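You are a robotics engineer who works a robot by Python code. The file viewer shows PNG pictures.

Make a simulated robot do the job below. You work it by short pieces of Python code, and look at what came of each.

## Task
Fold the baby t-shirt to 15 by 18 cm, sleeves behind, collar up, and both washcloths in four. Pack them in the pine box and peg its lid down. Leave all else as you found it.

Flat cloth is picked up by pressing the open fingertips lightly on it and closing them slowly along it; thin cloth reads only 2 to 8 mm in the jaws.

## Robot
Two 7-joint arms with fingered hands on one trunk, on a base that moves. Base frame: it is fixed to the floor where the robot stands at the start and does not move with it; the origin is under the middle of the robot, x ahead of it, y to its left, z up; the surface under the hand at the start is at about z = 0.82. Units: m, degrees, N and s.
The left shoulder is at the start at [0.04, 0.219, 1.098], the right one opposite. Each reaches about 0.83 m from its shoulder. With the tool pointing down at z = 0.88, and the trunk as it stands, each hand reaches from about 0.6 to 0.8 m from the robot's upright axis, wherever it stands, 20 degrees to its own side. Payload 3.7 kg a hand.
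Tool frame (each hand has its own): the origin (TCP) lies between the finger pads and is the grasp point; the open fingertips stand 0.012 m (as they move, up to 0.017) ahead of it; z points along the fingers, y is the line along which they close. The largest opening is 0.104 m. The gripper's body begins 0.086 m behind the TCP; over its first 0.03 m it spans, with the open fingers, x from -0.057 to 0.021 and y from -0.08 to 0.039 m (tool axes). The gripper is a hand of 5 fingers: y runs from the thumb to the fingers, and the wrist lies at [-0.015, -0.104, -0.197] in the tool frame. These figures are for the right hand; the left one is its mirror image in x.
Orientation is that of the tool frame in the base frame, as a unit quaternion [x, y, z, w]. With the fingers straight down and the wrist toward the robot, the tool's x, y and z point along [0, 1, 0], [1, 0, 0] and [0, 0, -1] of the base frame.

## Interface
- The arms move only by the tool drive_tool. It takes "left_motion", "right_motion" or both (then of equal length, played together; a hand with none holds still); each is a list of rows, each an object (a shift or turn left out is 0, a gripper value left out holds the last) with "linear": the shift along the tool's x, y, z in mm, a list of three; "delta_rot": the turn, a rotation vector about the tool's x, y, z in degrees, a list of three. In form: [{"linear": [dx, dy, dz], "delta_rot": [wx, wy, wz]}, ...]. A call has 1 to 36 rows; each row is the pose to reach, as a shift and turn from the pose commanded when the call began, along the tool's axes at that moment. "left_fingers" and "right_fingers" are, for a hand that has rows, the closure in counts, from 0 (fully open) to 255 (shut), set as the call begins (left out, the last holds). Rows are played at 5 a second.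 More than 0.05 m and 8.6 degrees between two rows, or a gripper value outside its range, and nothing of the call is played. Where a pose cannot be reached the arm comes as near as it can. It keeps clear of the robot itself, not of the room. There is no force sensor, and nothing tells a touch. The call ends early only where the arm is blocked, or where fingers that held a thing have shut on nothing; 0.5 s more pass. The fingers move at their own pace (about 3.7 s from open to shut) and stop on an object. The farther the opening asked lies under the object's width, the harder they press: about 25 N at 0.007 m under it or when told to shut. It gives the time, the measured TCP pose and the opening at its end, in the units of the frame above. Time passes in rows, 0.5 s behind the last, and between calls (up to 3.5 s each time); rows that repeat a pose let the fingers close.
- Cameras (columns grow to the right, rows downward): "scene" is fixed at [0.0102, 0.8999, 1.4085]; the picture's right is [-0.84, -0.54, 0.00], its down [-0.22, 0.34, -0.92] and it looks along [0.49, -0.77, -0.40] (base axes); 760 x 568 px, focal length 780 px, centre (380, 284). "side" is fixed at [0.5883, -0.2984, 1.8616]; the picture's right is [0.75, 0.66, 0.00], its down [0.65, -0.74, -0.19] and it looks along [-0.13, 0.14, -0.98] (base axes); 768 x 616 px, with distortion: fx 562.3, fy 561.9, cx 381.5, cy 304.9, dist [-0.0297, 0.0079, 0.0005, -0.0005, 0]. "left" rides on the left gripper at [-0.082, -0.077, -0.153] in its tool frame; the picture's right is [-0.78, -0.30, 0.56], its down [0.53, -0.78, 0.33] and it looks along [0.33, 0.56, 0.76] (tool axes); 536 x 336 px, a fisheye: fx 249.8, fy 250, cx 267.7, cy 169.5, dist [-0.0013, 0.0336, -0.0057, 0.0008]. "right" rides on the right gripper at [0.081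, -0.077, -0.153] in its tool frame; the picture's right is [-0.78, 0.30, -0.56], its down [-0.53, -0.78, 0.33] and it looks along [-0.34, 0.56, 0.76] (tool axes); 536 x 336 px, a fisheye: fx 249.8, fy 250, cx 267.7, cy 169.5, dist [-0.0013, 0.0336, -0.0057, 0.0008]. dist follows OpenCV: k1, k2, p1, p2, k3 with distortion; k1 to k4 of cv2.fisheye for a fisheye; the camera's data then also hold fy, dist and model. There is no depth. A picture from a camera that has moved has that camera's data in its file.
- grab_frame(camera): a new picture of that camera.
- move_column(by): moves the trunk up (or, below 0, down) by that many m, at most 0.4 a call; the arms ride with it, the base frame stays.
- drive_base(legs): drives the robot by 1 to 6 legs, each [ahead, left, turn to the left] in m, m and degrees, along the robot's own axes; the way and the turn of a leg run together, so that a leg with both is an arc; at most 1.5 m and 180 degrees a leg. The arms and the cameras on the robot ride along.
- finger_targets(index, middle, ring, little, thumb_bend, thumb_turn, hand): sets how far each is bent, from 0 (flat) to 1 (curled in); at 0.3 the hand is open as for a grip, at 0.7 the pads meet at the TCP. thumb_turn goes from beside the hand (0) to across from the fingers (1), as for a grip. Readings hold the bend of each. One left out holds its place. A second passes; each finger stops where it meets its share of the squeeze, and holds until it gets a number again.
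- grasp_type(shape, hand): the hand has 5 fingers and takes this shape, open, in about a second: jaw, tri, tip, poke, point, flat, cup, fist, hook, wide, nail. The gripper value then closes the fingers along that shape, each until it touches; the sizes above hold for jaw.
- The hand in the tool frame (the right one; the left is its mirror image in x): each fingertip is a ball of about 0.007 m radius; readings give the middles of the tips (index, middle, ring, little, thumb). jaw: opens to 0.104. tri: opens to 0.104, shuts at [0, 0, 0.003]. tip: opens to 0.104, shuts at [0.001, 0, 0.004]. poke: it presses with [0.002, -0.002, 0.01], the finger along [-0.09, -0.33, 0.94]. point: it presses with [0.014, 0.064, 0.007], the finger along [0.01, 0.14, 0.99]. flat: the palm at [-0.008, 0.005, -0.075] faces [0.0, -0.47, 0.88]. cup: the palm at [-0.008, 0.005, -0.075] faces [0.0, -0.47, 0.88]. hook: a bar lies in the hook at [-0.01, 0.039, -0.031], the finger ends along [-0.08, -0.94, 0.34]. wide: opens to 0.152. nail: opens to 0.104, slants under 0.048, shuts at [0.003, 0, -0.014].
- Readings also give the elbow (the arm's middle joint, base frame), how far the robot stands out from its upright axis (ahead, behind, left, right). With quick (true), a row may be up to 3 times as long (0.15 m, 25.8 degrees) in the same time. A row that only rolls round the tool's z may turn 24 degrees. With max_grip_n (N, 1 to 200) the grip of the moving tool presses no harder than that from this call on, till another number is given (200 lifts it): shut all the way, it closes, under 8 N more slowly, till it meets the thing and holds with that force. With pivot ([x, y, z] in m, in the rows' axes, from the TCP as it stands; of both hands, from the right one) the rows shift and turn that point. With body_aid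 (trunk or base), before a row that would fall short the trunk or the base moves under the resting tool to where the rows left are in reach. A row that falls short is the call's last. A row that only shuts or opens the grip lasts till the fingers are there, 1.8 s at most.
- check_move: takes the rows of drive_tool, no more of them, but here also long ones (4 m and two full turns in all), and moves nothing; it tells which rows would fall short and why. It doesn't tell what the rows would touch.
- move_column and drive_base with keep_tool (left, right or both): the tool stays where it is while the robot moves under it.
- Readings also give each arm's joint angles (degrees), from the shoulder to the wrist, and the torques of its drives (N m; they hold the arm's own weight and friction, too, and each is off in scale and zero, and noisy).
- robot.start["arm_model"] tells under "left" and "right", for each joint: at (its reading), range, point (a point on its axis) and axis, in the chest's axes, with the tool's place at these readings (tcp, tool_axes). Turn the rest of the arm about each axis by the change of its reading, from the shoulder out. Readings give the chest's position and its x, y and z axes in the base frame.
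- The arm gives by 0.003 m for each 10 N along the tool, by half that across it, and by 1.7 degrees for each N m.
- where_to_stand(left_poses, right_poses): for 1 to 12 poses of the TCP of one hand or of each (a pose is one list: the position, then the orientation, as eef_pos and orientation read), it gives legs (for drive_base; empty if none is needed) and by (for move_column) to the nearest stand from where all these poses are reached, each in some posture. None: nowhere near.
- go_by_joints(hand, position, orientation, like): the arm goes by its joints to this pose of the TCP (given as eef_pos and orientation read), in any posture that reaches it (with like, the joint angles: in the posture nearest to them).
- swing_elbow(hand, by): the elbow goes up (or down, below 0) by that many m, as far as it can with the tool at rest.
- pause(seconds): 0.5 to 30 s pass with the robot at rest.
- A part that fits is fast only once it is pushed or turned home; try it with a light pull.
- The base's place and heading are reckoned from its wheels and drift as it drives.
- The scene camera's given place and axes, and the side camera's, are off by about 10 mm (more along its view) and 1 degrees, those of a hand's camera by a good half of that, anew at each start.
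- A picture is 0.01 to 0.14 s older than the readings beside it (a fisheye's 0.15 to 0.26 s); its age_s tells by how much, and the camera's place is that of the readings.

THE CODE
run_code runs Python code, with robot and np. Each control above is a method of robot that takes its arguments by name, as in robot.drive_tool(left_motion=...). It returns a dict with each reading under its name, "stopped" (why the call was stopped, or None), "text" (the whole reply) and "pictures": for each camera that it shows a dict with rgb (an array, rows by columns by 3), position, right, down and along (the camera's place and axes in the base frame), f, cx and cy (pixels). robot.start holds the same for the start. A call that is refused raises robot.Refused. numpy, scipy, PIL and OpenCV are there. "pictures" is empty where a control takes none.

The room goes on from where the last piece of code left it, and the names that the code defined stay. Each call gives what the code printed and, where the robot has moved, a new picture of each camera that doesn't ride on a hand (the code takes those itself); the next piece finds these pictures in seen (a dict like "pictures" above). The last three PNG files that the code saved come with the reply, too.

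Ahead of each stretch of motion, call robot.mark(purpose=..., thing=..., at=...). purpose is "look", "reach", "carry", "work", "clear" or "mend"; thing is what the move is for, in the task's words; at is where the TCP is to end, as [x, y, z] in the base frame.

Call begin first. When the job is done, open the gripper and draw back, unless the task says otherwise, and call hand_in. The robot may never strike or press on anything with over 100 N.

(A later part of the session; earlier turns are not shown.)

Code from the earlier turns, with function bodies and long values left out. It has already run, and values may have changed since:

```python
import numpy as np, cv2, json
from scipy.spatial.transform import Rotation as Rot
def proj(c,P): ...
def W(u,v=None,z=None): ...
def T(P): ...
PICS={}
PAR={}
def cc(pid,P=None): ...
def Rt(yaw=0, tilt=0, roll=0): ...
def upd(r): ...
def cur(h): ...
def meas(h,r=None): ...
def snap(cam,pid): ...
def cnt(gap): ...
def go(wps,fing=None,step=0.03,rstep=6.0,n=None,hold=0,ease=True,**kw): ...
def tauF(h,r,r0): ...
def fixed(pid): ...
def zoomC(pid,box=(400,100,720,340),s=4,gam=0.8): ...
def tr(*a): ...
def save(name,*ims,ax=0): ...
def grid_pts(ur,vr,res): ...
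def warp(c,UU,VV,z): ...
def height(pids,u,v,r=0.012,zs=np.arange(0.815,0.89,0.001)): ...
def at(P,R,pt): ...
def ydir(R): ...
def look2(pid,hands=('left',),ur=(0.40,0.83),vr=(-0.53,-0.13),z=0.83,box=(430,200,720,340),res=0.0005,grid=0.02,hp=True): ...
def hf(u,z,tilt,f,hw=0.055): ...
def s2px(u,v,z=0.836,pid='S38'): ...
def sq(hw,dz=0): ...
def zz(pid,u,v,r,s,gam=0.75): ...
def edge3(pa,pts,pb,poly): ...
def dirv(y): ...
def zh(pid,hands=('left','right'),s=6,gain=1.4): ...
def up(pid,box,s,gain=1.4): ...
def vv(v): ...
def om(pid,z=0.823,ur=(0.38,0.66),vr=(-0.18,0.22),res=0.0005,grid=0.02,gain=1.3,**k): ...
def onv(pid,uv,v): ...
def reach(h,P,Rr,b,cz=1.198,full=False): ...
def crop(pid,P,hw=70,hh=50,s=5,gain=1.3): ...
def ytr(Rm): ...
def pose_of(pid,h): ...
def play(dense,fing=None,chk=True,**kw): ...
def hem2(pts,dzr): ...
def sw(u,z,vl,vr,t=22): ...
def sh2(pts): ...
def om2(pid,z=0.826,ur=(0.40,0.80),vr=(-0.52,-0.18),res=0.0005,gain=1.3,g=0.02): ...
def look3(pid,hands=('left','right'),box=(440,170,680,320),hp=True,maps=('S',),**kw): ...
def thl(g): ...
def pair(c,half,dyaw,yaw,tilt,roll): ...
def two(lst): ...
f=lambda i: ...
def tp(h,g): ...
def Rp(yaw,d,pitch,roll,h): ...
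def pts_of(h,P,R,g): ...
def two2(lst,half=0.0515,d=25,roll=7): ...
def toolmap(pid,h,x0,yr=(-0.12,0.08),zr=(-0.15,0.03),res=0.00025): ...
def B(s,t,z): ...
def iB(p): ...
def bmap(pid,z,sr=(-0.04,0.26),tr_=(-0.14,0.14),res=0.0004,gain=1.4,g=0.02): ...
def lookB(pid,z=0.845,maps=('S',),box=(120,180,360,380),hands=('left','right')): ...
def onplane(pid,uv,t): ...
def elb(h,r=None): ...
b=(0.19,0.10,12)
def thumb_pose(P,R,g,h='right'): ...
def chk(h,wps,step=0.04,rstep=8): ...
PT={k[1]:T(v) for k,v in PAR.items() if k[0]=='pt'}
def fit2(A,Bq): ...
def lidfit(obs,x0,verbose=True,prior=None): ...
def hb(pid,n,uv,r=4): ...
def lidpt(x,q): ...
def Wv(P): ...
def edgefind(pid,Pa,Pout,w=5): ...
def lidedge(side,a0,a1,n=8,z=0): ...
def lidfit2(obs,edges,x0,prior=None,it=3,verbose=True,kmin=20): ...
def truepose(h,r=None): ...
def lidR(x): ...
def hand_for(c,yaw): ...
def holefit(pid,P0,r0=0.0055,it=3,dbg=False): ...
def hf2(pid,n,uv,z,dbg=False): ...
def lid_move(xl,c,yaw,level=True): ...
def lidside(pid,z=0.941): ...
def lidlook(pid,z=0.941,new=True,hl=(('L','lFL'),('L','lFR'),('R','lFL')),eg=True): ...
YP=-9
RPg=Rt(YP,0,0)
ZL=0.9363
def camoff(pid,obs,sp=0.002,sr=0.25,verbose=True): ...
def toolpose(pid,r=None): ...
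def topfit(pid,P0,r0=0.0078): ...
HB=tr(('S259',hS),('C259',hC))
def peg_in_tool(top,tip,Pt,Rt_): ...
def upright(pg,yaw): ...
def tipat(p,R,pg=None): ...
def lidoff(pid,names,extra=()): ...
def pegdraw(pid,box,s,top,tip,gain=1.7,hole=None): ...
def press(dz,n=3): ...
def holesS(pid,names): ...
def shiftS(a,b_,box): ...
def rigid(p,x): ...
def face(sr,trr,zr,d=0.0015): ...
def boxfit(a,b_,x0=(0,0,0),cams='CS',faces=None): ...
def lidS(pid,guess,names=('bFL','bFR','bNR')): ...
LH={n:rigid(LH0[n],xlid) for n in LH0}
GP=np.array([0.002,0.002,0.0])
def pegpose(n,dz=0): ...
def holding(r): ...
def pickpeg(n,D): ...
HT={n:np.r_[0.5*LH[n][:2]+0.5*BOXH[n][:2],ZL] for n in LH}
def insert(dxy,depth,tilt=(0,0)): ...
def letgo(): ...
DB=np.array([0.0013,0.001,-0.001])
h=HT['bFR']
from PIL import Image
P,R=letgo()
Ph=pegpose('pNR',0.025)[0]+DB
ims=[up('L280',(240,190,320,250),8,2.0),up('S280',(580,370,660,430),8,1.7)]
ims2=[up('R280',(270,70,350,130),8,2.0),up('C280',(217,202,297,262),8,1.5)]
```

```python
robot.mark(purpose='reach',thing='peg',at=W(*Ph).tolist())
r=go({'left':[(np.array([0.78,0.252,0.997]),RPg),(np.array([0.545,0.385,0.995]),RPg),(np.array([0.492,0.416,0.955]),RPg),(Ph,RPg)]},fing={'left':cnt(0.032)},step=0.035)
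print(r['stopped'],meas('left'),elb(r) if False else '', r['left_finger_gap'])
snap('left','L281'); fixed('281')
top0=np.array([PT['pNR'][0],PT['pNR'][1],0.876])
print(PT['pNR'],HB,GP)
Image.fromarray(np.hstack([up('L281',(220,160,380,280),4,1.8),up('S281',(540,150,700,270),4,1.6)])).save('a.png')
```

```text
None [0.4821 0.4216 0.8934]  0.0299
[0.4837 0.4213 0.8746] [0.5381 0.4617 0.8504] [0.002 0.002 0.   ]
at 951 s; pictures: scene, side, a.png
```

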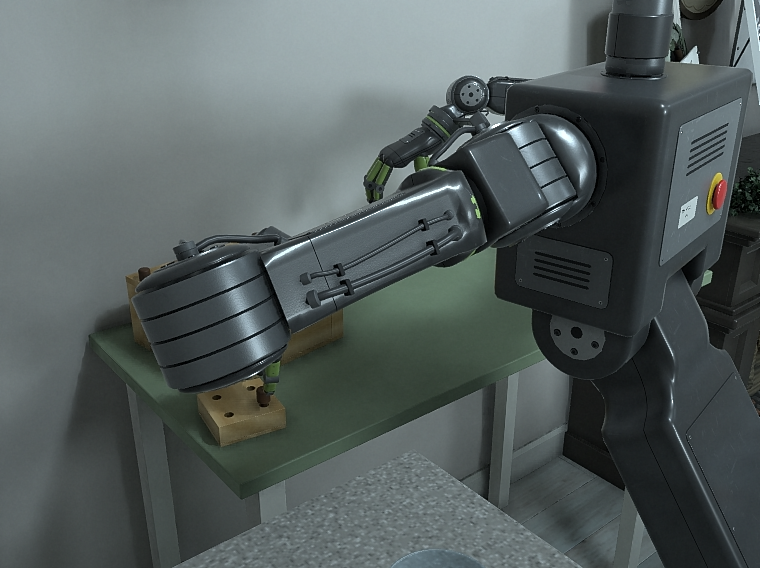

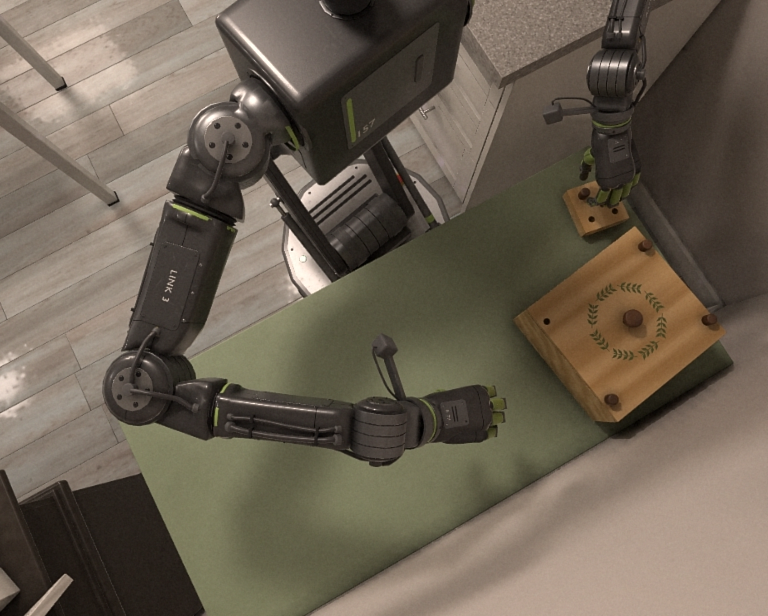

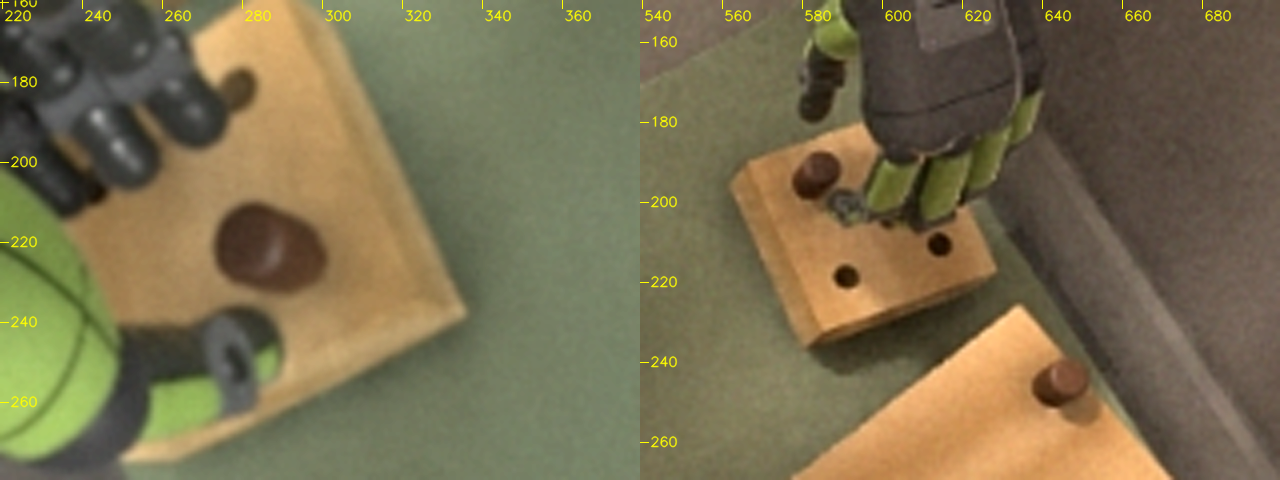

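```python
camoff('L281',[(PT['pNR'],(282.0,219.6),0.5),(HB,holefit('L281',HB),0.4)])
Pt,Rtt=toolpose('L281'); print(Pt,cur('left')[0], 'peg top in tool',Rtt.T@W(*(PT['pNR']-Pt)))
topP=PT['pNR']; 
Image.fromarray(np.hstack([pegdraw('L281',(250,190,330,250),8,topP,topP-[0,0,0.047]),pegdraw('S281',(545,165,625,225),8,topP,topP-[0,0,0.047])])).save('a.png')
fixed('281'); print(lidS('S281',LH,['bNR']))
```

```text
L281 off mm [ 2.   1.9 -1.5] deg [-0.22  0.15 -0.48] res [[-1.3, 1.0], [1.0, -0.8]]
[0.4844 0.4222 0.8915] [0.4827 0.4206 0.893 ] peg top in tool [-0.0009 -0.0007  0.0169]
S281 lid shift mm [-0.18  3.68] turn -4.607 res [0. 0.]
[-0.0002  0.0037 -4.6071]
at 951 s; pictures: a.png
```

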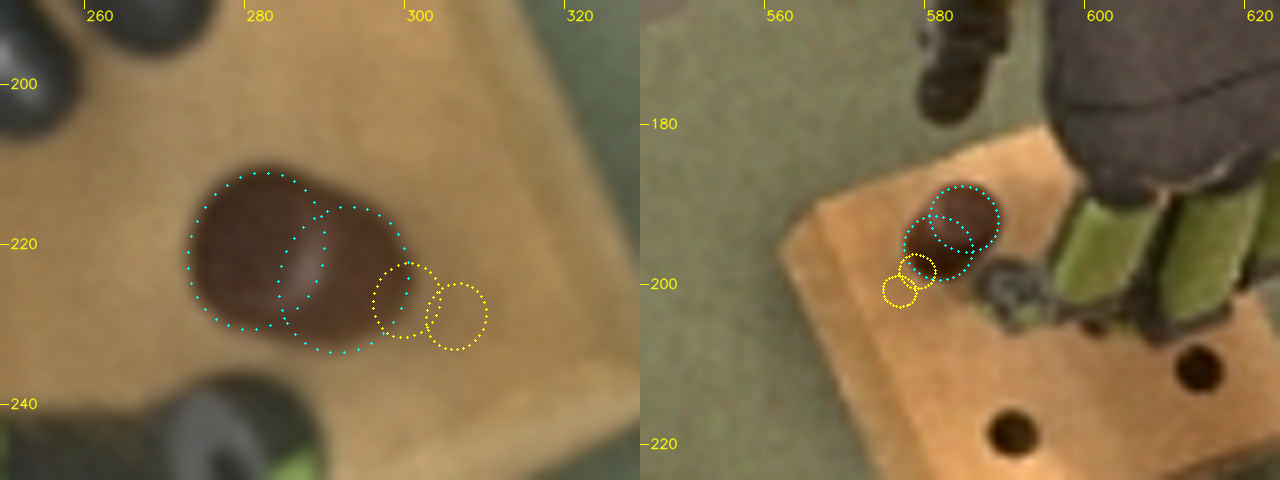

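```python
camoff('L281',[(PT['pNR'],(281.6,220.2),0.3)],sr=0.1)
Pt,Rtt=toolpose('L281'); print(Pt,cur('left')[0],meas('left'), 'peg top in tool',Rtt.T@W(*(PT['pNR']-Pt)))
uv=holefit('S281',LH['bNR']); print(uv,proj(cc('S281'),W(*LH['bNR'])))
print(RPg, T(RPg[:,0]),T(RPg[:,1]))
```

```text
L281 off mm [1.1 0.2 0.7] deg [-0.   -0.01 -0.  ] res [[-0.0, -0.0]]
[0.4832 0.4219 0.8941] [0.4827 0.4206 0.893 ] [0.4821 0.4216 0.8934] peg top in tool [-0.0005  0.0004  0.0195]
[546.2895 321.0505] [546.3328 321.0625]
[[ 0.4787  0.878   0.    ]
 [ 0.878  -0.4787  0.    ]
 [ 0.      0.     -1.    ]] [0.1564 0.9877 0.    ] [ 0.9877 -0.1564  0.    ]
at 951 s; pictures: none, as the robot has not moved
```

```python
D=np.array([0.0003,-0.0008,-0.002])
robot.mark(purpose='reach',thing='peg',at=W(*(pegpose('pNR')[0]+D)).tolist())
Pg=pickpeg('pNR',D)
h=HT['bNR']
robot.mark(purpose='carry',thing='peg',at=W(h[0],h[1],0.99).tolist())
r=go({'left':[(Pg+[0,0,0.035],RPg),(Pg+[0.003,-0.003,0.09],RPg),(np.array([0.53,0.36,1.005]),RPg),(np.array([h[0]-0.006,h[1]+0.004,1.003]),RPg)]},step=0.028)
print(r['stopped'],holding(r),r['left_fingertips'],meas('left'),cur('right')[0])
snap('left','L282'); snap('right','R282'); fixed('282')
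for pid in ['L282','S282','R282','C282']: print(pid,proj(cc(pid),W(*h)).round(1))
def four(n,ctr,s=8,w=40,hh=30):
    ims=[]
    for k,g in zip('LSRC',(2.0,1.7,2.0,1.5)):
        x,y=np.round(proj(cc(k+n),W(*ctr))).astype(int); H,Wd=PICS[k+n]['c']['rgb'].shape[:2]
        x=min(max(x,w),Wd-w); y=min(max(y,hh),H-hh)
        ims.append(up(k+n,(x-w,y-hh,x+w,y+hh),s,g))
    Image.fromarray(np.vstack([np.hstack(ims[:2]),np.hstack(ims[2:])])).save('a.png')
four('282',h+[0,0,0.035])
```

```text
0.0099 [[-0.0061, 0.0107, 0.0042], [0.0106, 0.0144, 0.0045], [0.0275, 0.0063, 0.0005], [0.0417, 0.0088, -0.0123], [0.0002, -0.0124, 0.0035]]
None True [[-0.0061, 0.0107, 0.0042], [0.0117, 0.013, 0.0033], [0.0275, 0.0063, 0.0005], [0.0417, 0.0088, -0.0123], [-0.0006, -0.0109, 0.0028]] [0.6499 0.2136 1.0025] [0.7   0.02  0.985]
L282 [306.7 222.1]
S282 [546.4 321.5]
R282 [206.1  76.9]
C282 [320.4 266.4]
at 960 s; pictures: scene, side, a.png
```

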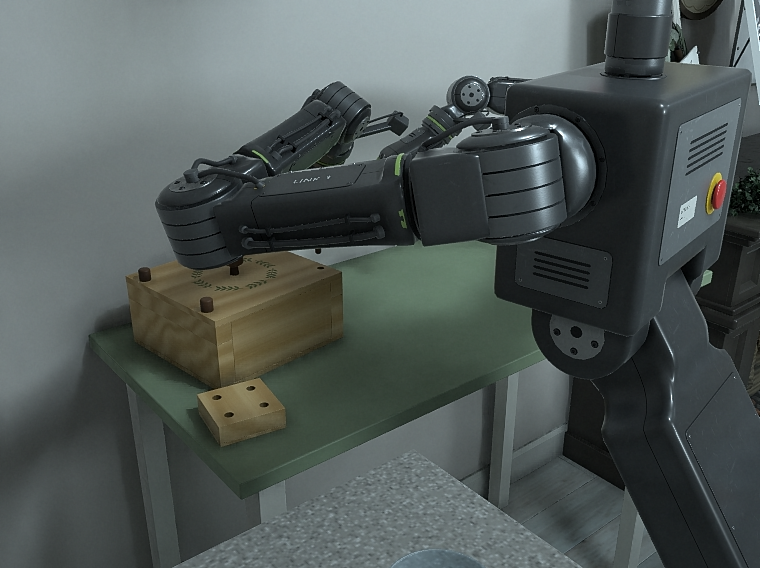

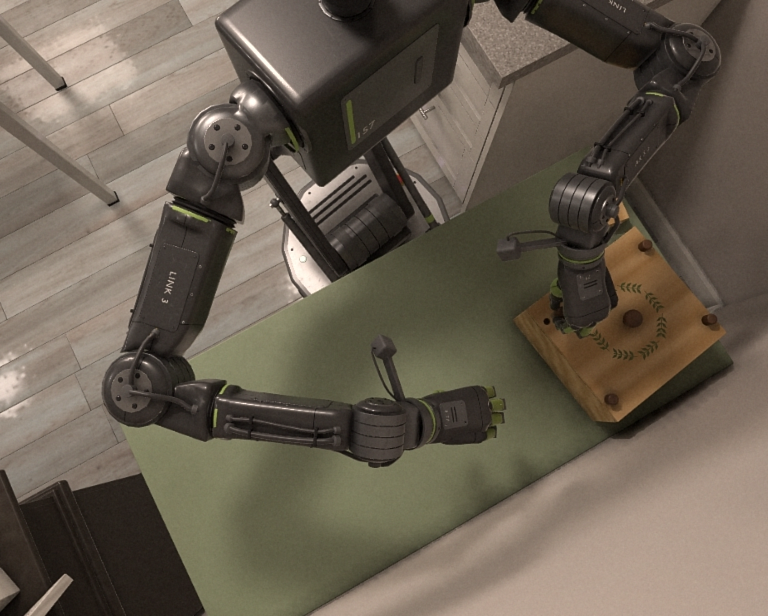

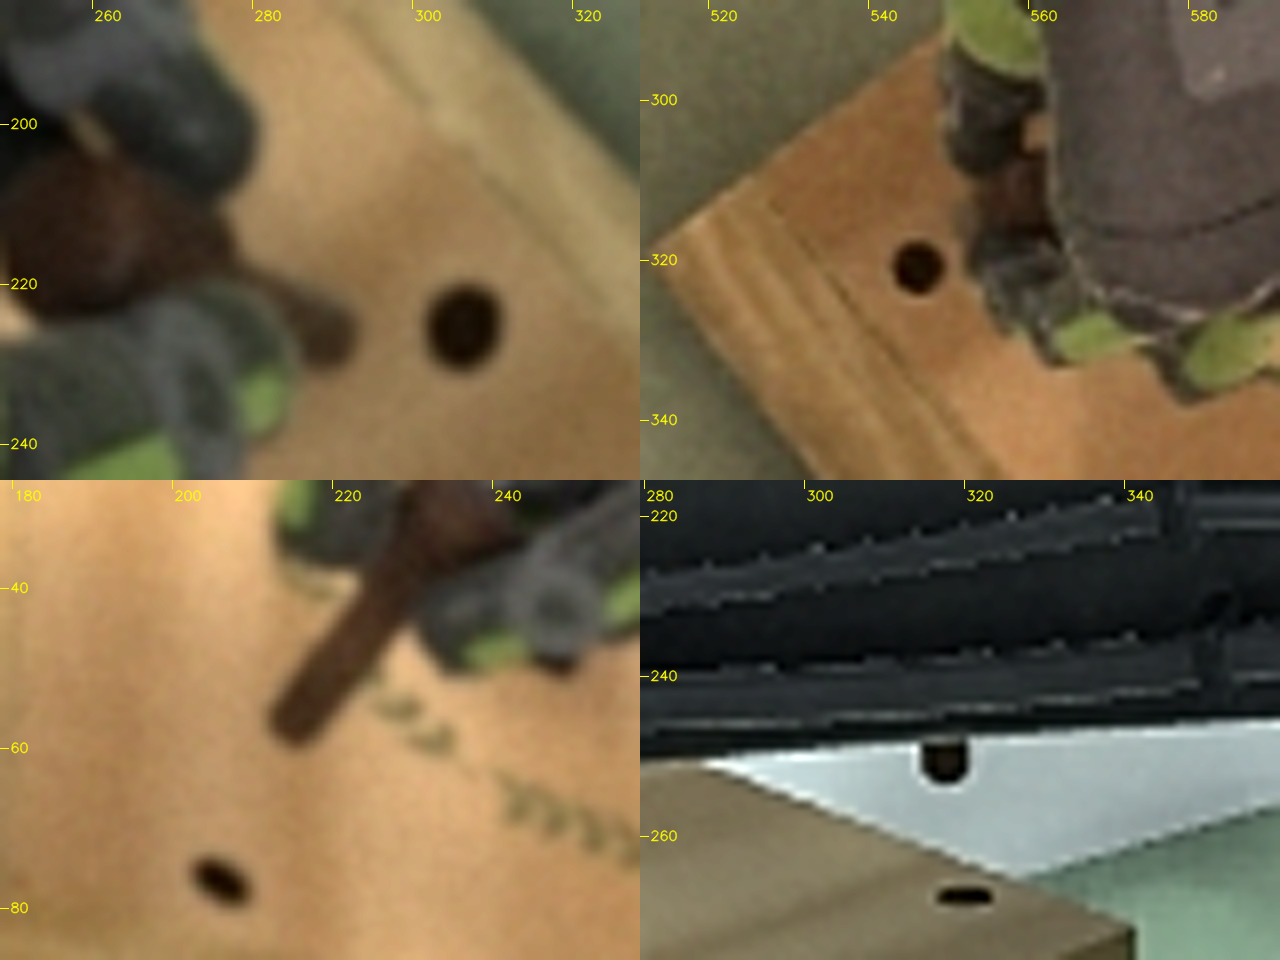

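```python
lidoff('L282',['bNR']); lidoff('R282',['bNR'])
dC=proj(cc('C282'),W(*LH['bNR']))-np.array([320.1,267.5]); print(dC)
tip=tr(('L282',(289,226.3)),('R282',(214.9,57.4)),('C282',tuple(np.array([317.7,252.4])+dC)))
top=tr(('L282',(257.5,213.5)),('R282',(236.8,29.0)),('S282',(560.5,311.3)))
print(np.linalg.norm(top-tip),(top-tip))
def four(n,ctr,s=8,w=40,hh=30,draw=None):
    ims=[]
    for k,g in zip('LSRC',(2.2,1.9,2.2,1.5)):
        x,y=np.round(proj(cc(k+n),W(*ctr))).astype(int); H,Wd=PICS[k+n]['c']['rgb'].shape[:2]
        x=min(max(x,w),Wd-w); y=min(max(y,hh),H-hh); bx=(x-w,y-hh,x+w,y+hh)
        ims.append(up(k+n,bx,s,g) if draw is None else pegdraw(k+n,bx,s,draw[0],draw[1],g,hole=draw[2]))
    Image.fromarray(np.vstack([np.hstack(ims[:2]),np.hstack(ims[2:])])).save('a.png')
four('282',(top+tip)/2,draw=(top,tip,LH['bNR']))
```

```text
L282 off mm [ 1.5 -1.4  0.2] deg [-0.1  -0.06 -0.06] res [[0.0, -0.1]]
R282 off mm [-0.4  0.1 -0.1] deg [0.   0.02 0.03] res [[-0.0, -0.0]]
[ 0.357  -0.9284]
[0.6524 0.2158 0.9643] [[0.1, 0.3], [-0.1, 0.2], [-0.1, -0.2]]
[0.6532 0.2128 1.0128] [[0.5, -0.7], [-0.6, -0.4], [0.4, 0.2]]
0.048627852657128684 [ 0.0008 -0.0029  0.0485]
at 960 s; pictures: a.png
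```

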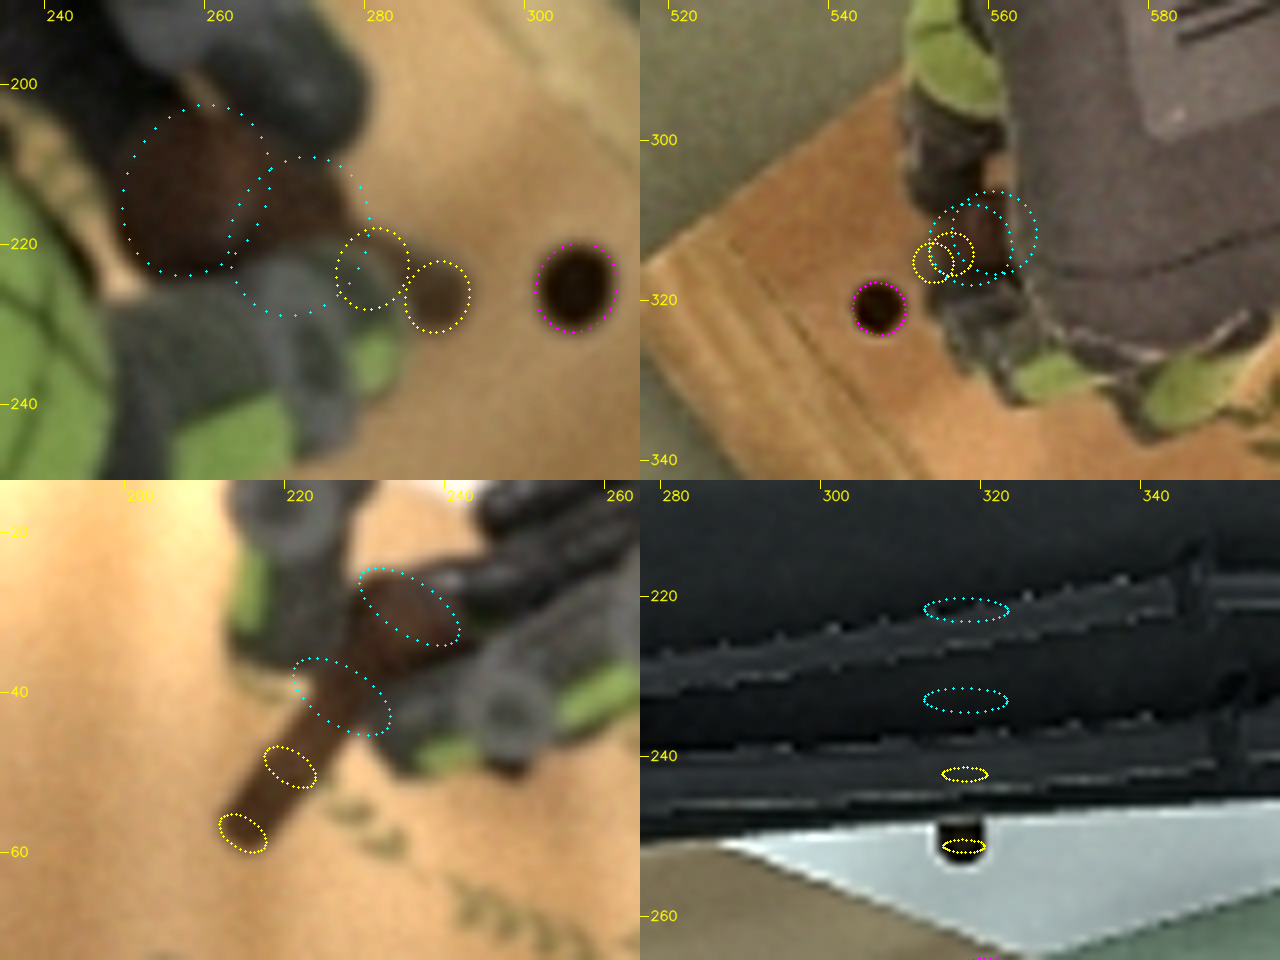

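```python
P,R=cur('left')
ax=(top-tip)/np.linalg.norm(top-tip); rv=np.cross(W(*ax),[0,0,1.]); Dm=Rot.from_rotvec(rv).as_matrix()
R1=Dm@R; tgt=h+[0,0,0.004]
P1=tgt+T(Dm@W(*(P-tip)))
print(P1,np.degrees(np.linalg.norm(rv)))
robot.mark(purpose='carry',thing='peg',at=W(*P1).tolist())
rfree=go({'left':[(P1+[0,0,0.008],R1),(P1,R1)]},step=0.008)
print(holding(rfree),meas('left'))
snap('left','L283'); snap('right','R283'); fixed('283')
lidoff('R283',['bNR']) if False else None
PAR[('off','R283')]=PAR[('off','R282')]; PAR[('off','L283')]=PAR[('off','L282')]
four('283',h+[0,0,0.012],s=16,w=20,hh=15)
for pid in ['L283','S283','R283','C283']:
    c=cc(pid); p0=proj(c,W(*h)); print(pid,p0.round(1),[(proj(c,W(*(h+d)))-p0).round(2).tolist() for d in np.eye(3)*0.001])
```

```text
[0.6523 0.2106 0.979 ] 3.600385797678906
True [0.6526 0.2107 0.979 ]
L283 [291.8 227.4] [[-0.5, -0.88], [-0.87, 0.64], [-0.51, -0.21]]
S283 [546.4 321.5] [[0.32, 0.52], [0.51, -0.29], [0.17, -0.09]]
R283 [206.6  77.1] [[0.71, 0.29], [0.07, -0.49], [0.34, -0.54]]
C283 [320.4 266.4] [[-0.36, -0.19], [-0.52, 0.15], [-0.02, -0.59]]
at 961 s; pictures: scene, side, a.png
```

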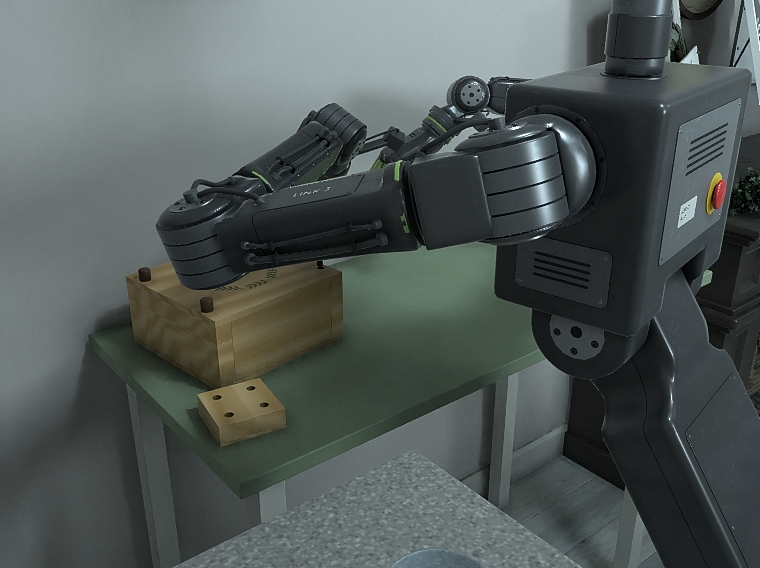

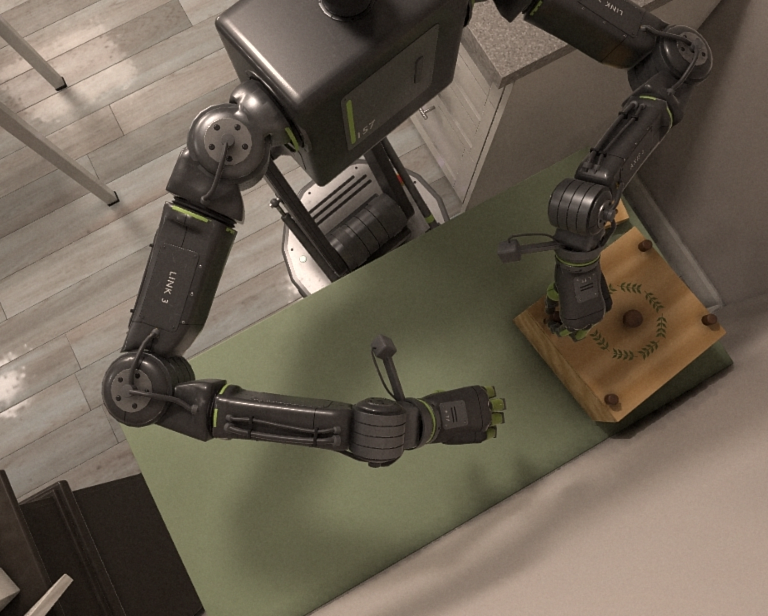

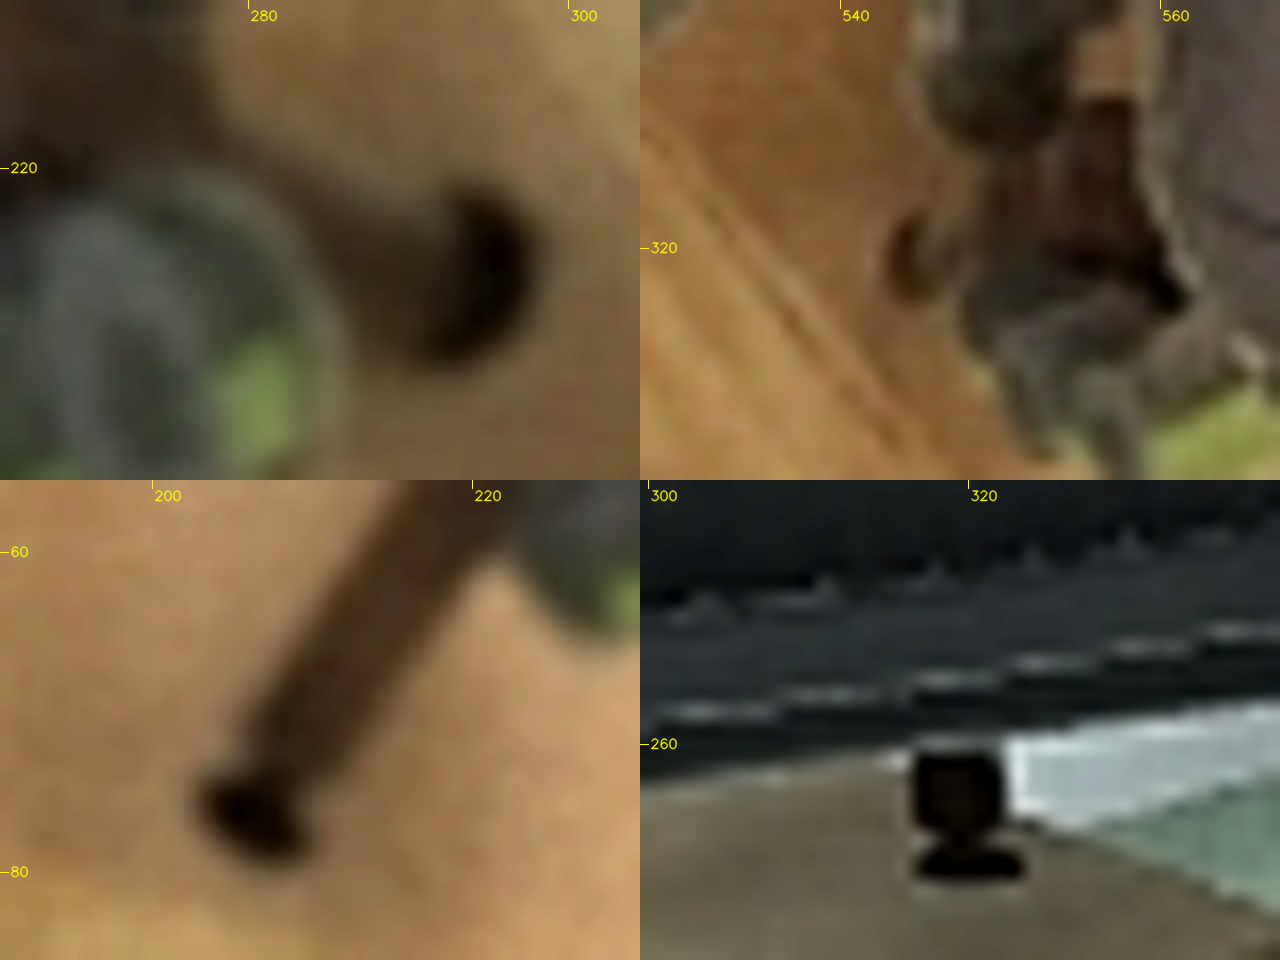

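```python
tip=h+[-0.0008,0.0015,0.005]
robot.mark(purpose='work',thing='peg',at=W(*(cur('left')[0]+[0.0007,-0.0014,-0.027])).tolist())
r=insert((0.0007,-0.0014),0.027,(0,0))
snap('left','L284'); snap('right','R284'); fixed('284')
four('284',h+[0,0,0.012])
```

```text
cmd [0.653  0.2092 0.952 ] meas [0.6531 0.2093 0.9518] F [ 0.2 -1.7 -0.3] [[-0.0061, 0.0107, 0.0042], [0.0117, 0.013, 0.0033], [0.0275, 0.0063, 0.0005], [0.0417, 0.0088, -0.0123], [-0.0005, -0.0118, 0.0031]] True None
at 963 s; pictures: scene, side, a.png
```

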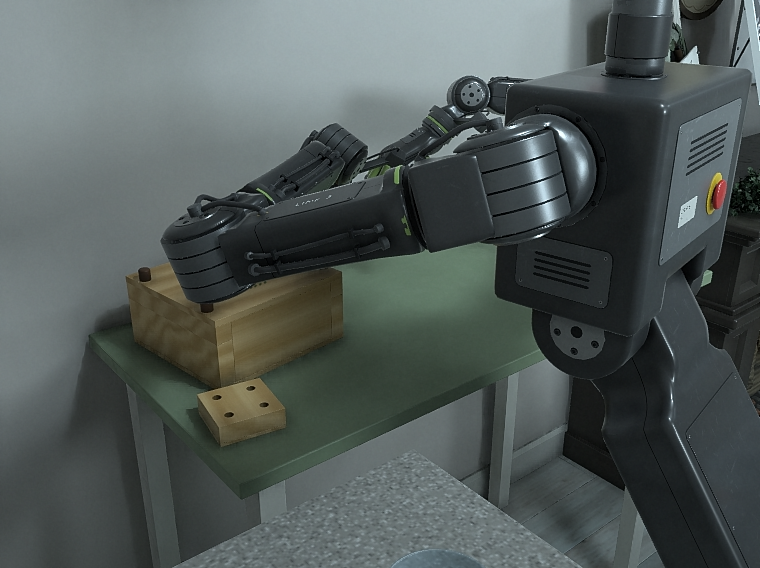

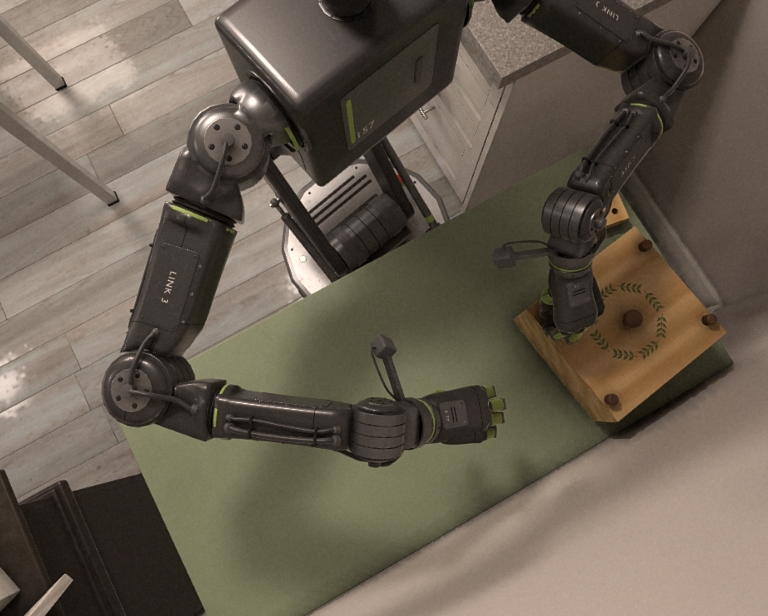

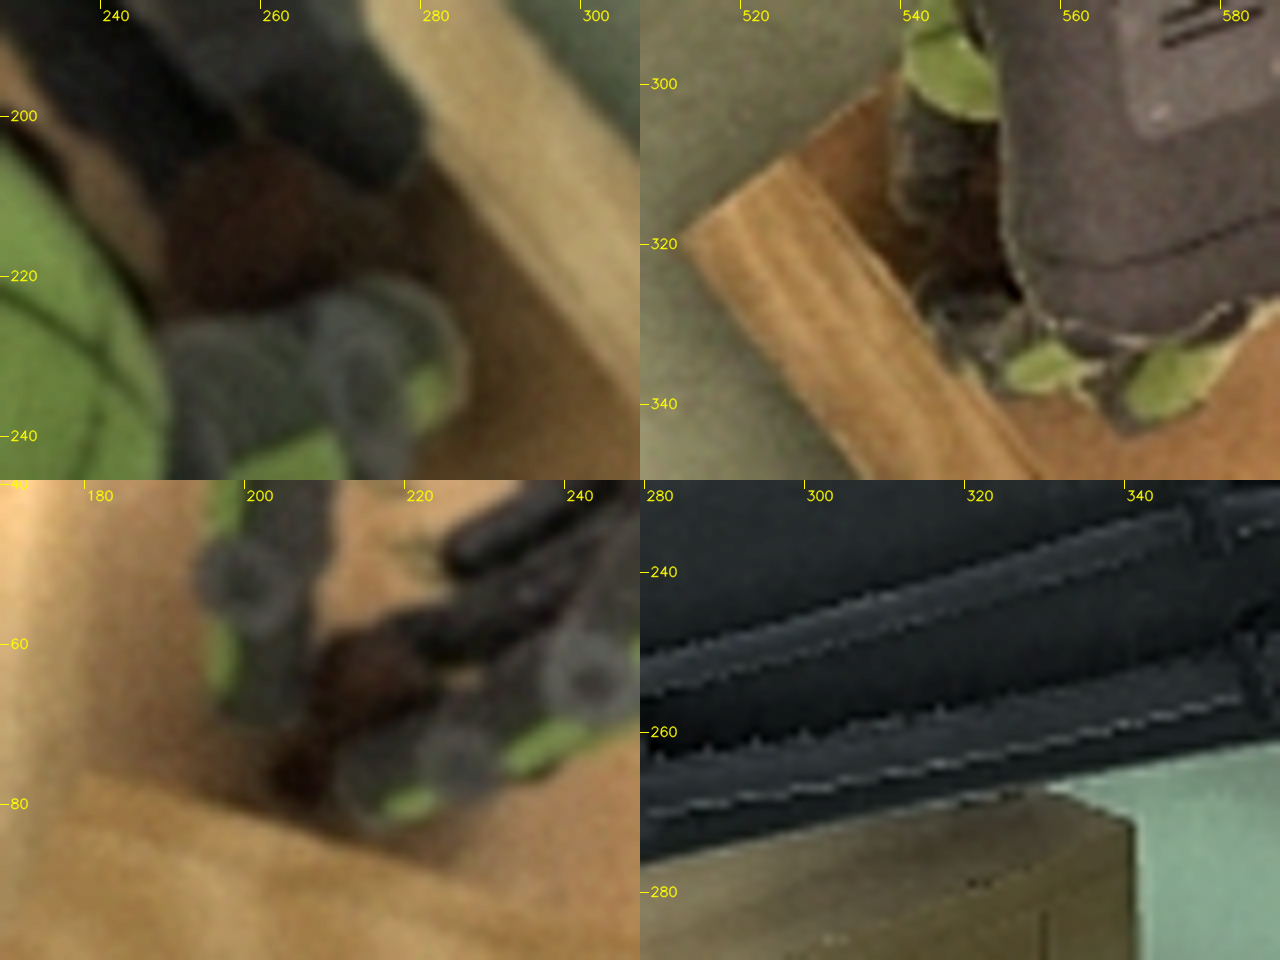

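```python
P,R=letgo()
r=go({'left':[(P+[0,0,0.03],RPg)]},step=0.015)
snap('left','L285'); snap('right','R285'); fixed('285')
t4=np.r_[h[:2],ZL+0.018]
four('285',h+[0,0,0.012],s=16,w=20,hh=15,draw=(t4,t4-[0,0,0.047],None))
```

```text
gap 0.0267
at 966 s; pictures: scene, side, a.png
```

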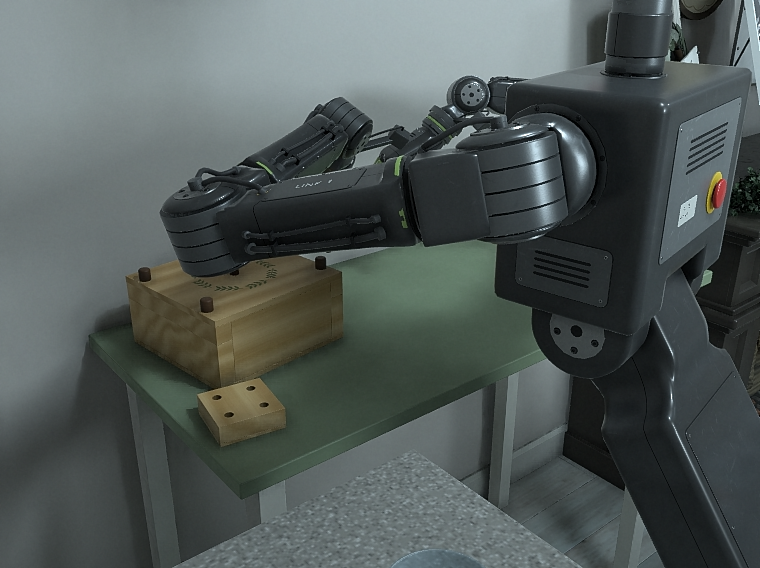

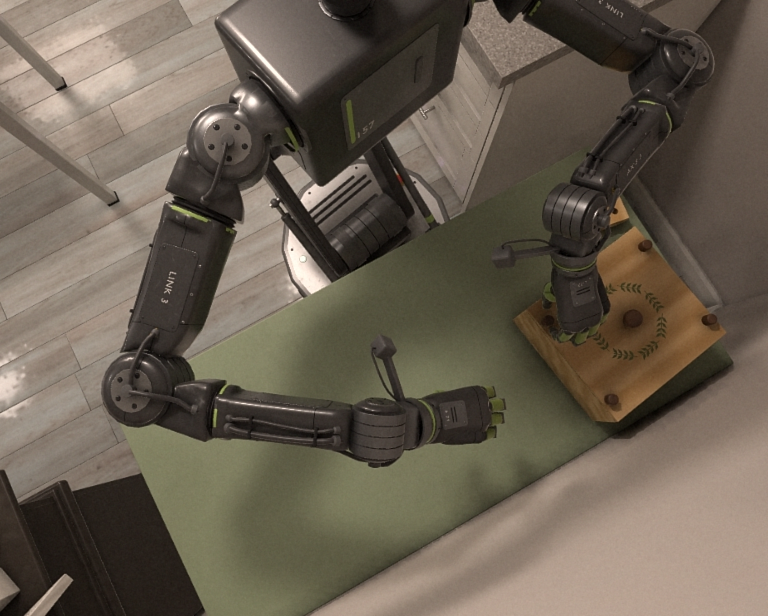

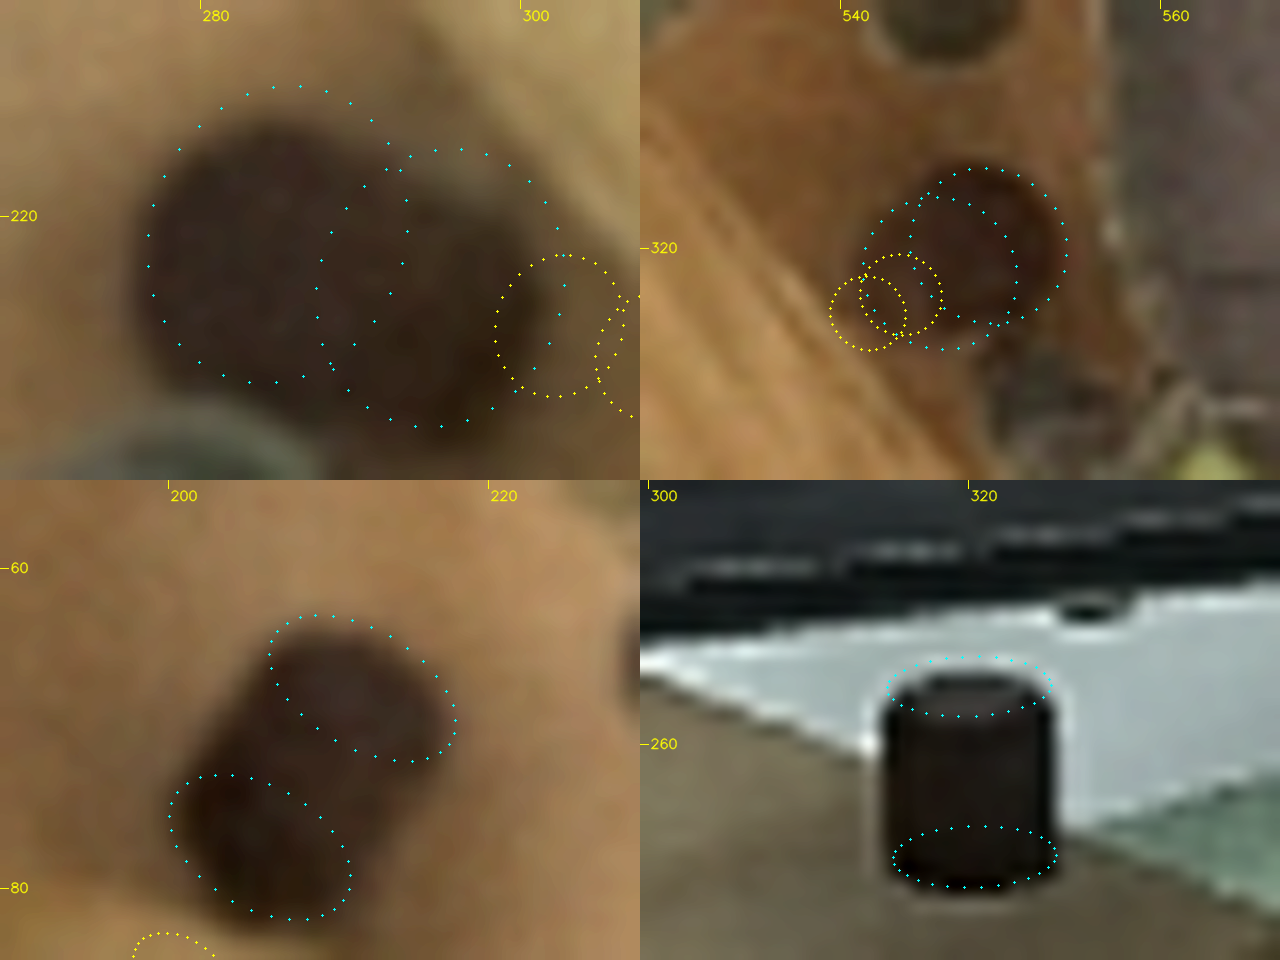

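```python
PK=np.array([-0.002,-0.002,0.01])
camoff('L285',[(t4-[0,0,0.001],(283.9,223.2),0.4)],sr=0.1); Pt,Rtt=toolpose('L285'); print(Pt-cur('left')[0],YP)
for n in ['bNR','bFR','bFL','bNL']:
    for tl in (0,12):
        Rp=Rt(YP,tl,0); q=at(np.r_[HT[n][:2],ZL+0.018],Rp,PK); print(n,tl,q[0].round(4),reach('left',q[0],Rp,b,full=True))
print(Rt(YP,12,0)@np.array([0.09,-0.33,0.94]))
```

```text
L285 off mm [ 1.1 -1.4 -0. ] deg [-0.01 -0.   -0.01] res [[0.0, -0.1]]
[ 0.0012 -0.0014 -0.    ] -9
bNR 0 [0.658  0.2117 0.9643] (array([ 85.,  28., -91., 111.,  51., -72.,  67.]), 0.0, array([0.44 , 0.512, 1.173]))
bNR 12 [0.6559 0.212  0.9645] (array([ 78.,  32., -90., 119.,  32., -72.,  74.]), 0.0, array([0.423, 0.527, 1.143]))
bFR 0 [0.8155 0.2343 0.9643] (array([ 84.,  14., -86.,  66.,  62., -59.,  38.]), 0.0, array([0.479, 0.441, 1.166]))
bFR 12 [0.8134 0.2346 0.9645] (array([ 79.,  20., -86.,  80.,  44., -53.,  51.]), 0.0, array([0.461, 0.473, 1.145]))
bFL 0 [0.7849 0.447  0.9643] (array([ 83.,  39., -84.,  70.,  77., -53.,  13.]), 0.0, array([0.401, 0.554, 1.168]))
bFL 12 [0.7828 0.4473 0.9645] (array([ 79.,  46., -84.,  81.,  66., -40.,  22.]), 0.0, array([0.367, 0.58 , 1.156]))
bNL 0 [0.6272 0.4245 0.9643] (array([ 81.,  63., -87., 114.,  64., -56.,  37.]), 0.0, array([0.286, 0.623, 1.176]))
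bNL 12 [0.6251 0.4248 0.9645] (array([ 76.,  70., -86., 121.,  48., -44.,  46.]), 0.0, array([0.249, 0.632, 1.168]))
[-0.0687  0.14   -0.9881]
at 966 s; pictures: none, as the robot has not moved
```

```python
Rp=Rt(YP,12,0); DP=np.array([-0.0012,0.0014,0.0])
q=at(np.r_[HT['bNR'][:2],ZL+0.0175],Rp,PK)[0]+DP
robot.mark(purpose='reach',thing='peg',at=W(*(q+[0,0,0.005])).tolist())
r=robot.grasp_type(shape='poke',hand='left'); upd(r); print(r['left_fingertips'])
f=np.array(r['left_fingertips'][0]); 
q=at(np.r_[HT['bNR'][:2],ZL+0.0175+0.007],Rp,f)[0]+DP; print(q)
r0=go({'left':[(q+[0,0,0.005],Rp)]},step=0.012)
print(r0['left_fingertips'],meas('left'))
snap('left','L286'); snap('right','R286'); fixed('286')
four('286',h+[0,0,0.02],s=10,w=32,hh=24)
```

```text
[[-0.0021, 0.0061, 0.0051], [0.0093, -0.0025, -0.0462], [0.0244, -0.0066, -0.0523], [0.0378, -0.0085, -0.0541], [-0.0098, 0.0003, -0.0396]]
[0.6479 0.2146 0.9645]
[[-0.0025, 0.0009, 0.0027], [0.0087, -0.003, -0.0474], [0.0246, -0.0071, -0.0558], [0.0369, -0.0076, -0.0616], [-0.0068, -0.0032, -0.0418]] [0.648  0.2144 0.9699]
at 969 s; pictures: scene, side, a.png
```

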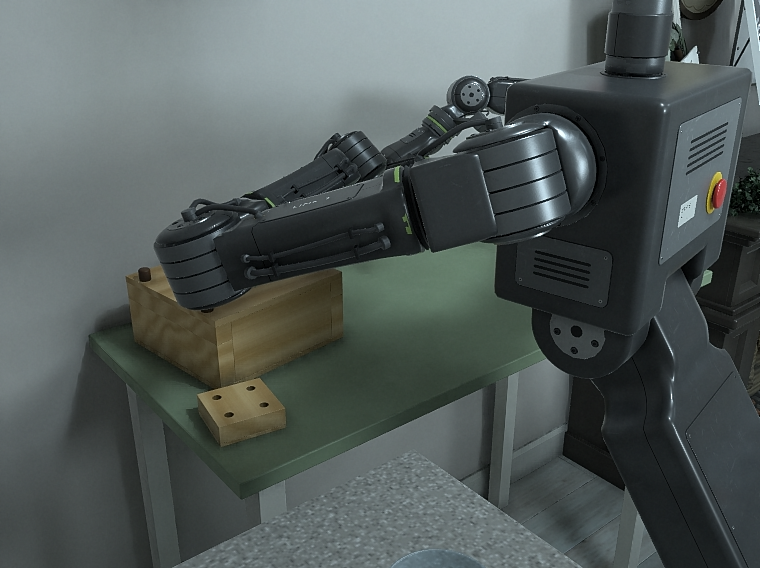

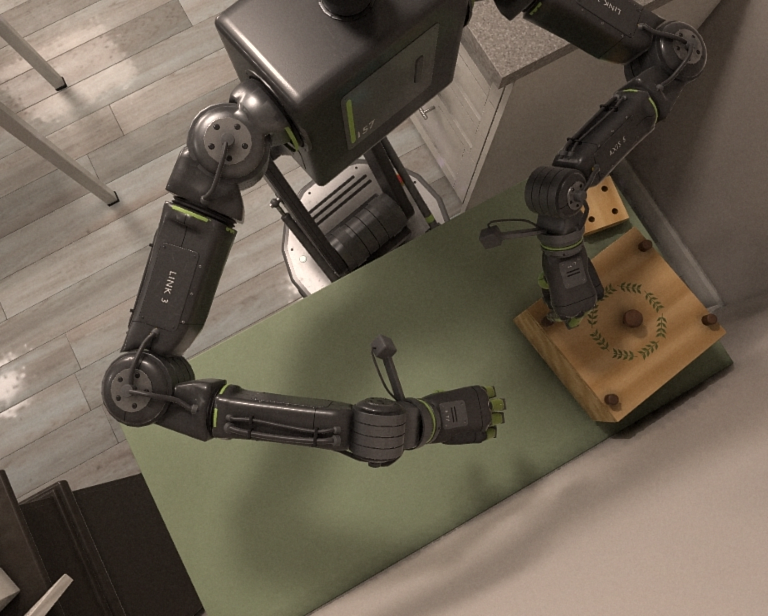

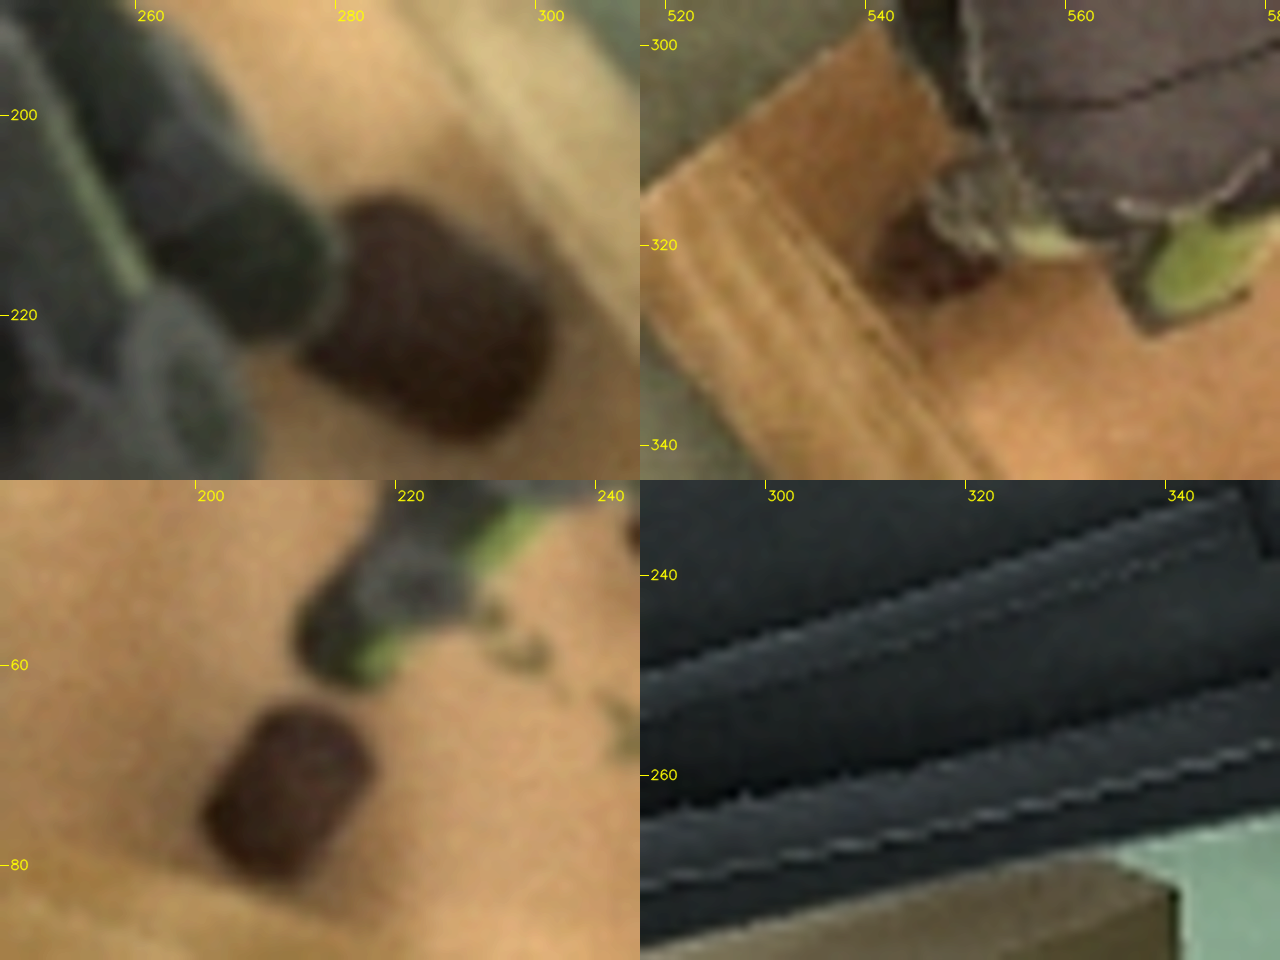

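```python
PAR[('off','R286')]=PAR[('off','R282')]
camoff('L286',[(t4-[0,0,0.001],(284.0,217.0),0.4)],sr=0.1)
ft=tr(('L286',(272.5,214.8)),('R286',(215.6,57.0)))
pk=tr(('L286',(284.0,217.0)),('R286',(212.0,68.2)),('S286',(548.9,319.4)))
print(ft-pk)
Pt,Rtt=toolpose('L286'); print(Pt+T(Rtt@np.array(r0['left_fingertips'][0])), Pt-cur('left')[0])
```

```text
L286 off mm [2.2 0.3 1.9] deg [-0.   -0.03 -0.  ] res [[-0.1, -0.1]]
[0.6521 0.2119 0.968 ] [[0.1, 0.1], [0.1, -0.0]]
[0.6553 0.2099 0.9528] [[0.6, 0.4], [0.1, -0.4], [0.1, 0.3]]
[-0.0032  0.002   0.0152]
[0.6513 0.212  0.9694] [0.0024 0.0001 0.0024]
at 969 s; pictures: none, as the robot has not moved
```

```python
P,R=cur('left'); Pc=P+[0.0037,-0.0018,-0.008]
robot.mark(purpose='work',thing='peg',at=W(*Pc).tolist())
r=play({'left':[(Pc+[0,0,0.004],R),(Pc,R),(Pc-[0,0,0.005],R),(Pc-[0,0,0.010],R)]})
print('cmd',cur('left')[0].round(4),'meas',meas('left').round(4),'F',T(tauF('left',r,r0)).round(1),r['left_fingertips'][0],r['stopped'])
snap('left','L287'); snap('right','R287'); fixed('287')
four('287',h+[0,0,0.02],s=10,w=32,hh=24)
```

```text
cmd [0.6516 0.2128 0.9515] meas [0.6529 0.2122 0.9626] F [-2.5  1.7 18.9] [-0.0022, -0.0003, 0.0027] None
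at 970 s; pictures: scene, side, a.png
```

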